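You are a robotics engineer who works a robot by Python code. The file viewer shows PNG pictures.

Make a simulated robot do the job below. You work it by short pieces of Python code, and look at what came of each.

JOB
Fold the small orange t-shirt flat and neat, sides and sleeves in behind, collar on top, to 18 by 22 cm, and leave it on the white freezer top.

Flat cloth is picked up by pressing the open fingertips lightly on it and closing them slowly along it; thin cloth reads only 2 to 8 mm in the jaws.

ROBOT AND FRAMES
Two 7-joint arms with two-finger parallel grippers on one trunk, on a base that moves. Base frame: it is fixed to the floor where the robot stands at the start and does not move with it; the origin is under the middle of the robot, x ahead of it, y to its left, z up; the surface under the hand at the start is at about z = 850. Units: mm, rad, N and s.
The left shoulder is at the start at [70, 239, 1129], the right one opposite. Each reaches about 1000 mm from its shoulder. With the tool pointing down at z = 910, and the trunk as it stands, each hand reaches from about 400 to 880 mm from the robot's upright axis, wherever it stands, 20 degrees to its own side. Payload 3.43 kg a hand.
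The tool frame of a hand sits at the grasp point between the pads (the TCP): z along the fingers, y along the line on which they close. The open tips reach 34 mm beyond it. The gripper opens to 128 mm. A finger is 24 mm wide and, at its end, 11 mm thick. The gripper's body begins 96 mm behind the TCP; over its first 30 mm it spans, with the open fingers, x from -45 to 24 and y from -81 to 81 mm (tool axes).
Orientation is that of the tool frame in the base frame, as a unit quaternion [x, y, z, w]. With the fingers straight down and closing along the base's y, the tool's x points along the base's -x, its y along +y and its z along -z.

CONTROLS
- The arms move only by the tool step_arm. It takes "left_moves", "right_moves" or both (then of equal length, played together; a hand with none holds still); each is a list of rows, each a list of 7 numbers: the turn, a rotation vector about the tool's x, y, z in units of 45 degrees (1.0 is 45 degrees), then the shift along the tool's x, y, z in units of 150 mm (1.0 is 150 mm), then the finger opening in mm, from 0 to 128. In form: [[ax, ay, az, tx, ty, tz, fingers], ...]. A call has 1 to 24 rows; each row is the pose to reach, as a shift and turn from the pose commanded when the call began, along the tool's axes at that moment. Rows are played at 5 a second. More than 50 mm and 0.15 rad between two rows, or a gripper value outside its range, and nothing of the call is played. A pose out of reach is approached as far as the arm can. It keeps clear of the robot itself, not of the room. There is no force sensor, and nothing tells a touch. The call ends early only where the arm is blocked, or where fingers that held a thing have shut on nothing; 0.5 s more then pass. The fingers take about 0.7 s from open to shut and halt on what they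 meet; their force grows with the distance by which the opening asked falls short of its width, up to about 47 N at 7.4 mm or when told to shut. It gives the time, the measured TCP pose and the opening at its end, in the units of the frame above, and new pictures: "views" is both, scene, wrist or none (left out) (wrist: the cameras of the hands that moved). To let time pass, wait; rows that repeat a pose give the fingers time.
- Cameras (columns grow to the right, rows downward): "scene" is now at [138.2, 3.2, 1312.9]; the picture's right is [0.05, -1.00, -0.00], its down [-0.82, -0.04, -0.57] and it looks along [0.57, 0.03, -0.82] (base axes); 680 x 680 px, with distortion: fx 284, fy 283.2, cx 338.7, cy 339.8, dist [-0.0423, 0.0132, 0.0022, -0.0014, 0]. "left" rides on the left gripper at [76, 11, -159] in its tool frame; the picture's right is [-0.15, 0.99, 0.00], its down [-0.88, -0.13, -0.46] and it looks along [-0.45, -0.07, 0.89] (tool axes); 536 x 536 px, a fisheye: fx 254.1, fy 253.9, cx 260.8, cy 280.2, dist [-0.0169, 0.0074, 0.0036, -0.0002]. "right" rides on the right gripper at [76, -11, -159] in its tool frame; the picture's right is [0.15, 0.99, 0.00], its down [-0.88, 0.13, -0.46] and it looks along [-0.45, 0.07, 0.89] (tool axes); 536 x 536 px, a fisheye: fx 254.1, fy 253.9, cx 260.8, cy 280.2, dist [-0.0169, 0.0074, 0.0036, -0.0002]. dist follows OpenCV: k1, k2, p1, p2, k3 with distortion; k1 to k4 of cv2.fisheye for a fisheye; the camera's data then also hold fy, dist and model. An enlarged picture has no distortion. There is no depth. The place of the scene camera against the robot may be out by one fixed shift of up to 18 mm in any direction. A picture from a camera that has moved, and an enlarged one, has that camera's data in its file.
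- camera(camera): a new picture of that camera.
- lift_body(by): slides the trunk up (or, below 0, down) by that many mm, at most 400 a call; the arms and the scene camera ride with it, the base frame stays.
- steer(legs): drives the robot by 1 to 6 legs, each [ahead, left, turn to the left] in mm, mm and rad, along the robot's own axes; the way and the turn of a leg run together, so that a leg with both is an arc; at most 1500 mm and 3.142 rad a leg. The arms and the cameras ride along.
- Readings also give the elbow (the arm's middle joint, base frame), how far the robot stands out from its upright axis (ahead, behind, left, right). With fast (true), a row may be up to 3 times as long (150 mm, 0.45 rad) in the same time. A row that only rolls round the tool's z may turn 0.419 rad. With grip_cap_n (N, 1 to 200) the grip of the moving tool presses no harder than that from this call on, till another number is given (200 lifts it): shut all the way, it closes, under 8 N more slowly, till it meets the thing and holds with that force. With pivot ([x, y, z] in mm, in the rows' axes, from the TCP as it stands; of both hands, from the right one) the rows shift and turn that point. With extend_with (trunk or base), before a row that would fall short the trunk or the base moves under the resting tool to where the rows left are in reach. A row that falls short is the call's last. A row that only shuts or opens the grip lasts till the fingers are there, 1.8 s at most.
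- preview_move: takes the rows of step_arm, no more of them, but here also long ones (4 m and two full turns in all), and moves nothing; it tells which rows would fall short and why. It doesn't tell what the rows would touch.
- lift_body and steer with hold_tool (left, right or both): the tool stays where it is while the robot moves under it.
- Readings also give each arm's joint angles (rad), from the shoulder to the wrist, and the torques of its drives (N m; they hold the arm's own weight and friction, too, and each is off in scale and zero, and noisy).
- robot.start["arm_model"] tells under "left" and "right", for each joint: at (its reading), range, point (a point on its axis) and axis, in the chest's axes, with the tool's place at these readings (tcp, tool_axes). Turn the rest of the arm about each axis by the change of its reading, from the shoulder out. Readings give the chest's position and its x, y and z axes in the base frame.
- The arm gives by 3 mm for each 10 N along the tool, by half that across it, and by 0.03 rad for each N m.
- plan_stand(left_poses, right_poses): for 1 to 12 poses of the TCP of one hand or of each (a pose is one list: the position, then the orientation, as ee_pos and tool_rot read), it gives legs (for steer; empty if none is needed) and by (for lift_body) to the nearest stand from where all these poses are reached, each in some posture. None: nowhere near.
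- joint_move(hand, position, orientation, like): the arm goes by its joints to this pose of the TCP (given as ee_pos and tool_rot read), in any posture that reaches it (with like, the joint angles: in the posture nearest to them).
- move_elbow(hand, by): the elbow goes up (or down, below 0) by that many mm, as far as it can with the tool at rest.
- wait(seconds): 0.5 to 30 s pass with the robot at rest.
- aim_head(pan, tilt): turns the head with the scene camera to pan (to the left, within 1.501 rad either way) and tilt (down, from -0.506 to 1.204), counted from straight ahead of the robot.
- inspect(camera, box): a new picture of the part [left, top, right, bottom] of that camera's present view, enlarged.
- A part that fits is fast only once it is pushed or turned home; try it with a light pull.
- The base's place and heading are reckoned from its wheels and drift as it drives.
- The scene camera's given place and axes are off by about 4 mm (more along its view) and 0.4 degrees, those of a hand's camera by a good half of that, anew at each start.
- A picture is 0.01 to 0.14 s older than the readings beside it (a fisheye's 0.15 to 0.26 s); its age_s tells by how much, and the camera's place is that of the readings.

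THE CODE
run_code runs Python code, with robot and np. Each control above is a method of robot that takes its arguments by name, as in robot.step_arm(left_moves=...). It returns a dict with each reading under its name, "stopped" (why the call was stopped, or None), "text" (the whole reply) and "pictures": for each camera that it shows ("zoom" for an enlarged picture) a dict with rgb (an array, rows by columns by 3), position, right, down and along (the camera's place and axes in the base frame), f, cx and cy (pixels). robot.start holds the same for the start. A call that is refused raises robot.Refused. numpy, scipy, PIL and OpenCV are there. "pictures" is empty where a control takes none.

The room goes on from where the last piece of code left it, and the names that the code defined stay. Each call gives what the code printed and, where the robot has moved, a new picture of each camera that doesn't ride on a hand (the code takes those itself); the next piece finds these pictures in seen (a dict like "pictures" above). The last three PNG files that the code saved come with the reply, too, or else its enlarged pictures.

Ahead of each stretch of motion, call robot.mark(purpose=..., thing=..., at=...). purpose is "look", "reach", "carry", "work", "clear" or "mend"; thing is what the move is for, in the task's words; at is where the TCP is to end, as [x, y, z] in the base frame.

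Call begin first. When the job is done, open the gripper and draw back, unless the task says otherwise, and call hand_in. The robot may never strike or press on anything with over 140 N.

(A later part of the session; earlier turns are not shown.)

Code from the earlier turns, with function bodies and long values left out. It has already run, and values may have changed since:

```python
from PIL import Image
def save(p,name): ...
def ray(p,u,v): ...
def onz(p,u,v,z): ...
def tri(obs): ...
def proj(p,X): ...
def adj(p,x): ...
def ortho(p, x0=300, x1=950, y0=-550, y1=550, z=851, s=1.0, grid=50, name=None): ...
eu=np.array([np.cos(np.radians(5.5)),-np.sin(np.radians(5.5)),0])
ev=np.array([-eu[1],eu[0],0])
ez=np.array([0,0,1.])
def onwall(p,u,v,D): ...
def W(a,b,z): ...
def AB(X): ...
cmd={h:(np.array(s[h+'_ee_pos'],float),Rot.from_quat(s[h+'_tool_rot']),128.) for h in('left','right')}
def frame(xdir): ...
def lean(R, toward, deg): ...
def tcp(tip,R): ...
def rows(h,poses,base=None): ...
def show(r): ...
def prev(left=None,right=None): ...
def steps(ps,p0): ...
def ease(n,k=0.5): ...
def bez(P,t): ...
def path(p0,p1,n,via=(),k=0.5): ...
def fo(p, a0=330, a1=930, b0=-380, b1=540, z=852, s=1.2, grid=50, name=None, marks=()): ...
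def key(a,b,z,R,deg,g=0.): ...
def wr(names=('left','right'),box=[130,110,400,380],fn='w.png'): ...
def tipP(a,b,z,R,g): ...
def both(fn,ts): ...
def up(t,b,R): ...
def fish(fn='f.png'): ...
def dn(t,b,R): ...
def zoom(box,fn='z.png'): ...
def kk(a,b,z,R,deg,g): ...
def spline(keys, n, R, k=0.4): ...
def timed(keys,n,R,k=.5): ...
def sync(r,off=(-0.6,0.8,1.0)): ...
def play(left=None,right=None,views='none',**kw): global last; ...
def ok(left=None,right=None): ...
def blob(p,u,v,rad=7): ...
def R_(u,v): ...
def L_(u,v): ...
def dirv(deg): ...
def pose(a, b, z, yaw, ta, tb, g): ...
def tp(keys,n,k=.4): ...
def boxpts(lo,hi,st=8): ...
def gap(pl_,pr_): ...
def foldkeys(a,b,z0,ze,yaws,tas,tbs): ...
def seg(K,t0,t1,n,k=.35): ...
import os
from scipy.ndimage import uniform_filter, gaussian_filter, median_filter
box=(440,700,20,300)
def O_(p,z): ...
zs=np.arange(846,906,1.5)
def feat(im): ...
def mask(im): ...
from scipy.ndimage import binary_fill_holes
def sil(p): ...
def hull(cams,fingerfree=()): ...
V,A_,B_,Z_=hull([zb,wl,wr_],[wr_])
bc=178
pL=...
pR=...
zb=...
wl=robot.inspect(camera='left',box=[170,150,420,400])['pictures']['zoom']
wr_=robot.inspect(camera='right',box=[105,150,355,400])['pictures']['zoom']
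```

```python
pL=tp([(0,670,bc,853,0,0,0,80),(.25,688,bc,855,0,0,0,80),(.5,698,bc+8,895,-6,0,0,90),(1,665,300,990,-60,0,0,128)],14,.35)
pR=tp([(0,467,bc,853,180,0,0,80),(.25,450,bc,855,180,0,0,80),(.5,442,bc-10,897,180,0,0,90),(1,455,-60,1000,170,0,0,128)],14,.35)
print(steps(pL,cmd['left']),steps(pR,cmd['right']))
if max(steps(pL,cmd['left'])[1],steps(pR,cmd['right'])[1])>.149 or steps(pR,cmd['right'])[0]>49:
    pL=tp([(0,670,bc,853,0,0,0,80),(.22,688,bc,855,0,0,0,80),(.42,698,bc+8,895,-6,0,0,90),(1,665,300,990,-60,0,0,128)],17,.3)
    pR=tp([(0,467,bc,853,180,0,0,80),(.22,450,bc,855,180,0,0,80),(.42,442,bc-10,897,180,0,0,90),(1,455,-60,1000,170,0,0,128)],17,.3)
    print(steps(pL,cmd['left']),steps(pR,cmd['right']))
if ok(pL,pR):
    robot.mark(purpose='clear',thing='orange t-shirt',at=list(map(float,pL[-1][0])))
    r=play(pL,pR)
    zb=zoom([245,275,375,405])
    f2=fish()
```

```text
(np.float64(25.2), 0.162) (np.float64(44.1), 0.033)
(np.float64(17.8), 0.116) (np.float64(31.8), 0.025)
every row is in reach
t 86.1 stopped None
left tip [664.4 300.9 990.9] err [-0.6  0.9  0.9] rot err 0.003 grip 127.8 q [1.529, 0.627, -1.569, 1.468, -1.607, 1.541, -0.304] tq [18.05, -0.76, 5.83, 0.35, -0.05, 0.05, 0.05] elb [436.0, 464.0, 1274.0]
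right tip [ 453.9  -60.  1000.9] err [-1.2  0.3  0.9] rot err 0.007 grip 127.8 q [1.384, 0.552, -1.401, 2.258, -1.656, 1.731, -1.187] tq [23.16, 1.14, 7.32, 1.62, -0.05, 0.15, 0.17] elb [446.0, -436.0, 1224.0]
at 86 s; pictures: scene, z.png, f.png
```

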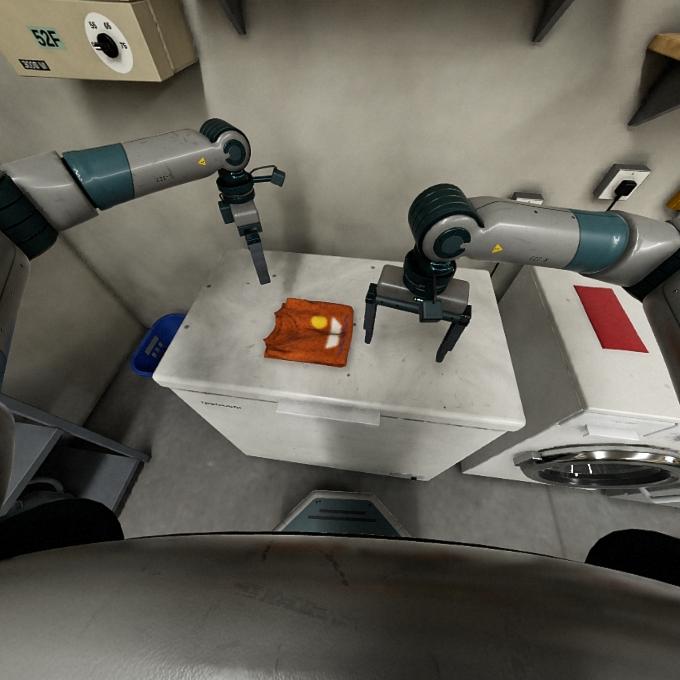

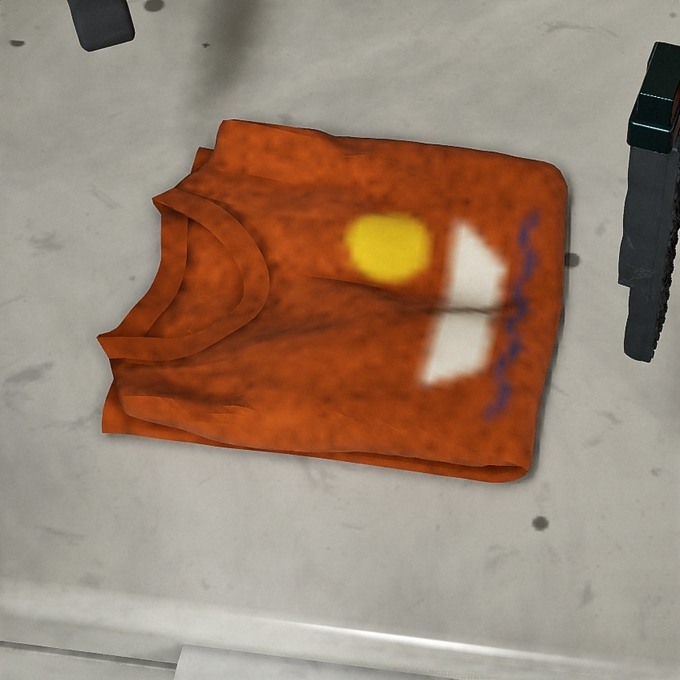

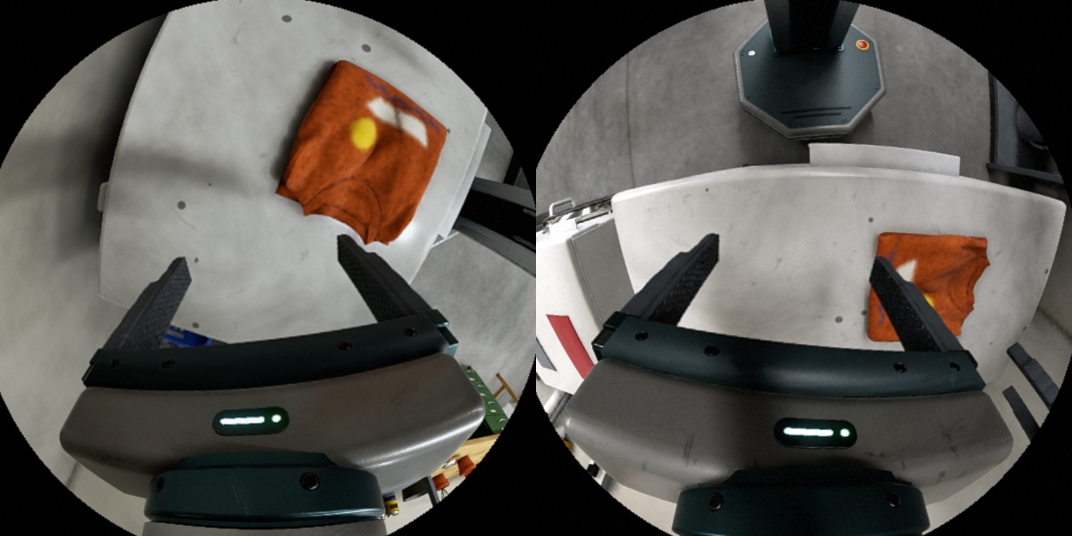

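```python
wl=robot.inspect(camera='left',box=[260,50,460,250])['pictures']['zoom']
wr_=robot.inspect(camera='right',box=[315,210,470,365])['pictures']['zoom']
Image.fromarray(np.hstack([wl['rgb'],wr_['rgb']])).resize((1608,804),Image.LANCZOS).save('w.png')
V,A_,B_,Z_=hull([zb,wl,wr_],[wr_])
for j in range(4,46,4):
    m=V[:,j,3:18].any(1); print('b',B_[0,j,0],A_[m,j,0].min(),A_[m,j,0].max(),A_[m,j,0].max()-A_[m,j,0].min())
m=V[:,:,3:18].any((0,2)); print('length',B_[0,m,0].min(),B_[0,m,0].max())
cost=[]
for z_ in zs:
    A2,B2=feat(O_(zb,z_)),feat(O_(wl,z_))
    cost.append(gaussian_filter(A2*B2,7)/np.sqrt(gaussian_filter(A2*A2,7)*gaussian_filter(B2*B2,7)+1e-9))
cost=np.array(cost);H=zs[cost.argmax(0)];C=cost.max(0)
for a_ in range(660,470,-15): print(a_,' '.join(('%3d'%(H[700-a_,300-b_]-850) if C[700-a_,300-b_]>.55 else '  .') for b_ in range(260,40,-20)))
fo(wl,*box,z=868,s=2.5,name='o1.png',grid=20)
```

```text
b 60.0 473.0 655.0 182.0
b 80.0 472.0 662.0 190.0
b 100.0 472.0 662.0 190.0
b 120.0 472.0 662.0 190.0
b 140.0 472.0 663.0 191.0
b 160.0 472.0 665.0 193.0
b 180.0 471.0 665.0 194.0
b 200.0 472.0 664.0 192.0
b 220.0 472.0 661.0 189.0
b 240.0 474.0 660.0 186.0
b 260.0 477.0 659.0 182.0
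length 50.0 270.0
660   .   .  24   .   .   .  20  21  20   .   .
645   .   .  26   .  32   .   .  21   .  24   .
630  11   .  18  20  23  26  32  33  33  32  14
615   .  18  20  23  24  26  27  32  32  29   .
600  17  18  21  23  26  29  27  30  30  27   .
585  18   9  20  14   .  18  20  21  20  20   .
570   6   5   8  12  17  18  20  18  21  18  20
555  11   6   8  11  15  20   .  29   .  21   .
540   .   9   .  14   .  29  32  30  27  26  26
525   .  -1  14   .  26  29  33  33  32  27   .
510  15  14   .  23  29  32  33  32  30  27   .
495  14   .  20  23  30  32  33  33  32  27   .
480  12  27   .   .  30  32   .   .   .   .   .
at 86 s; pictures: w.png, o1.png
```

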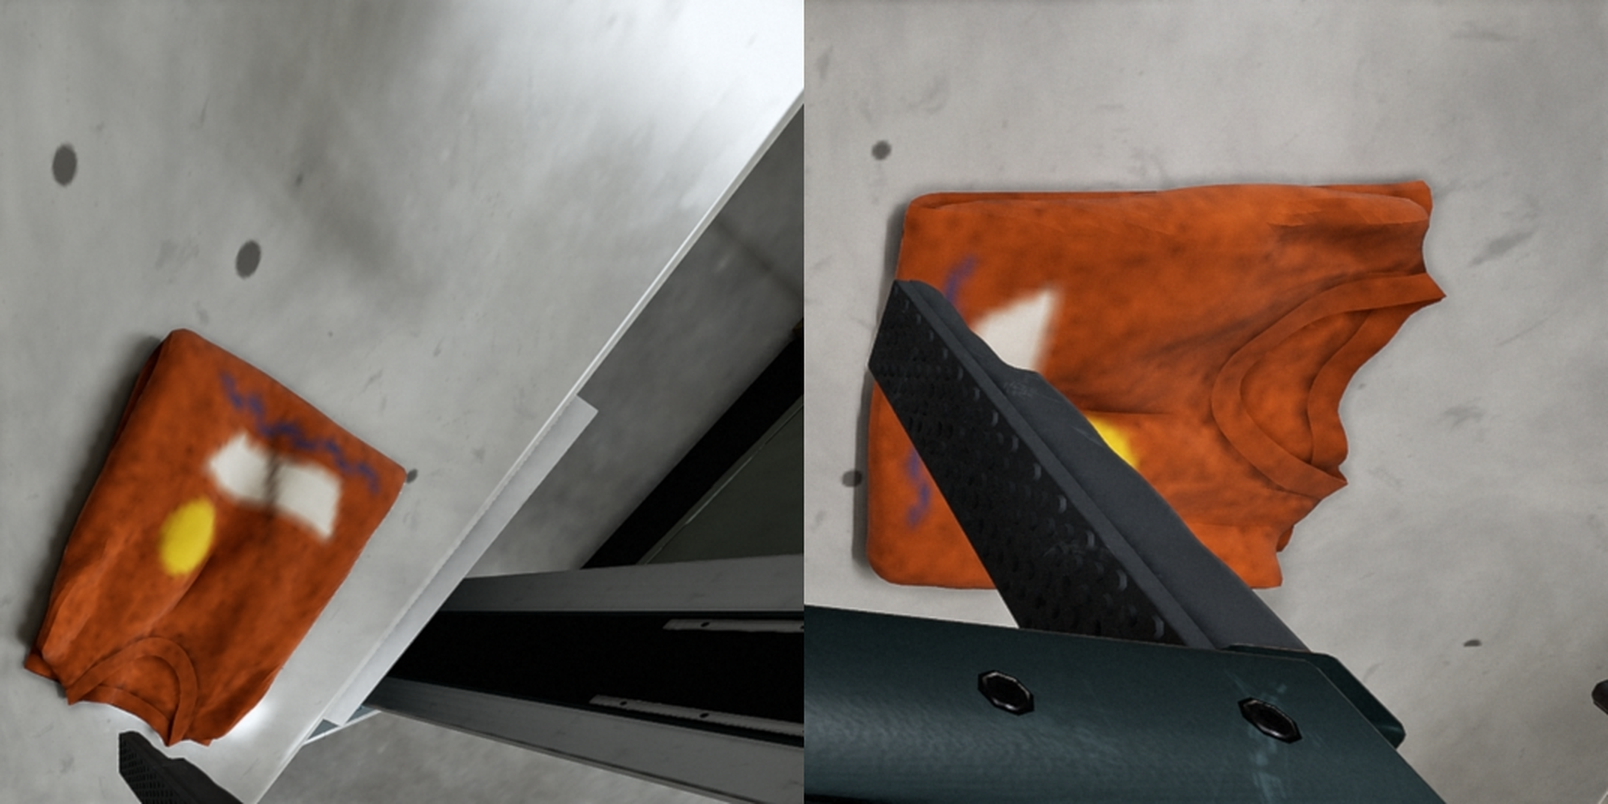

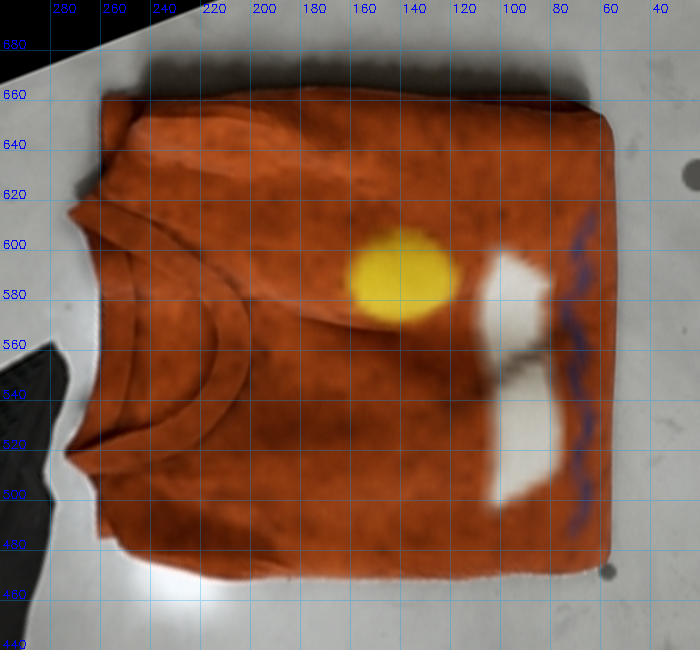

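Request:
hand_in()

```text
Handed in.
```

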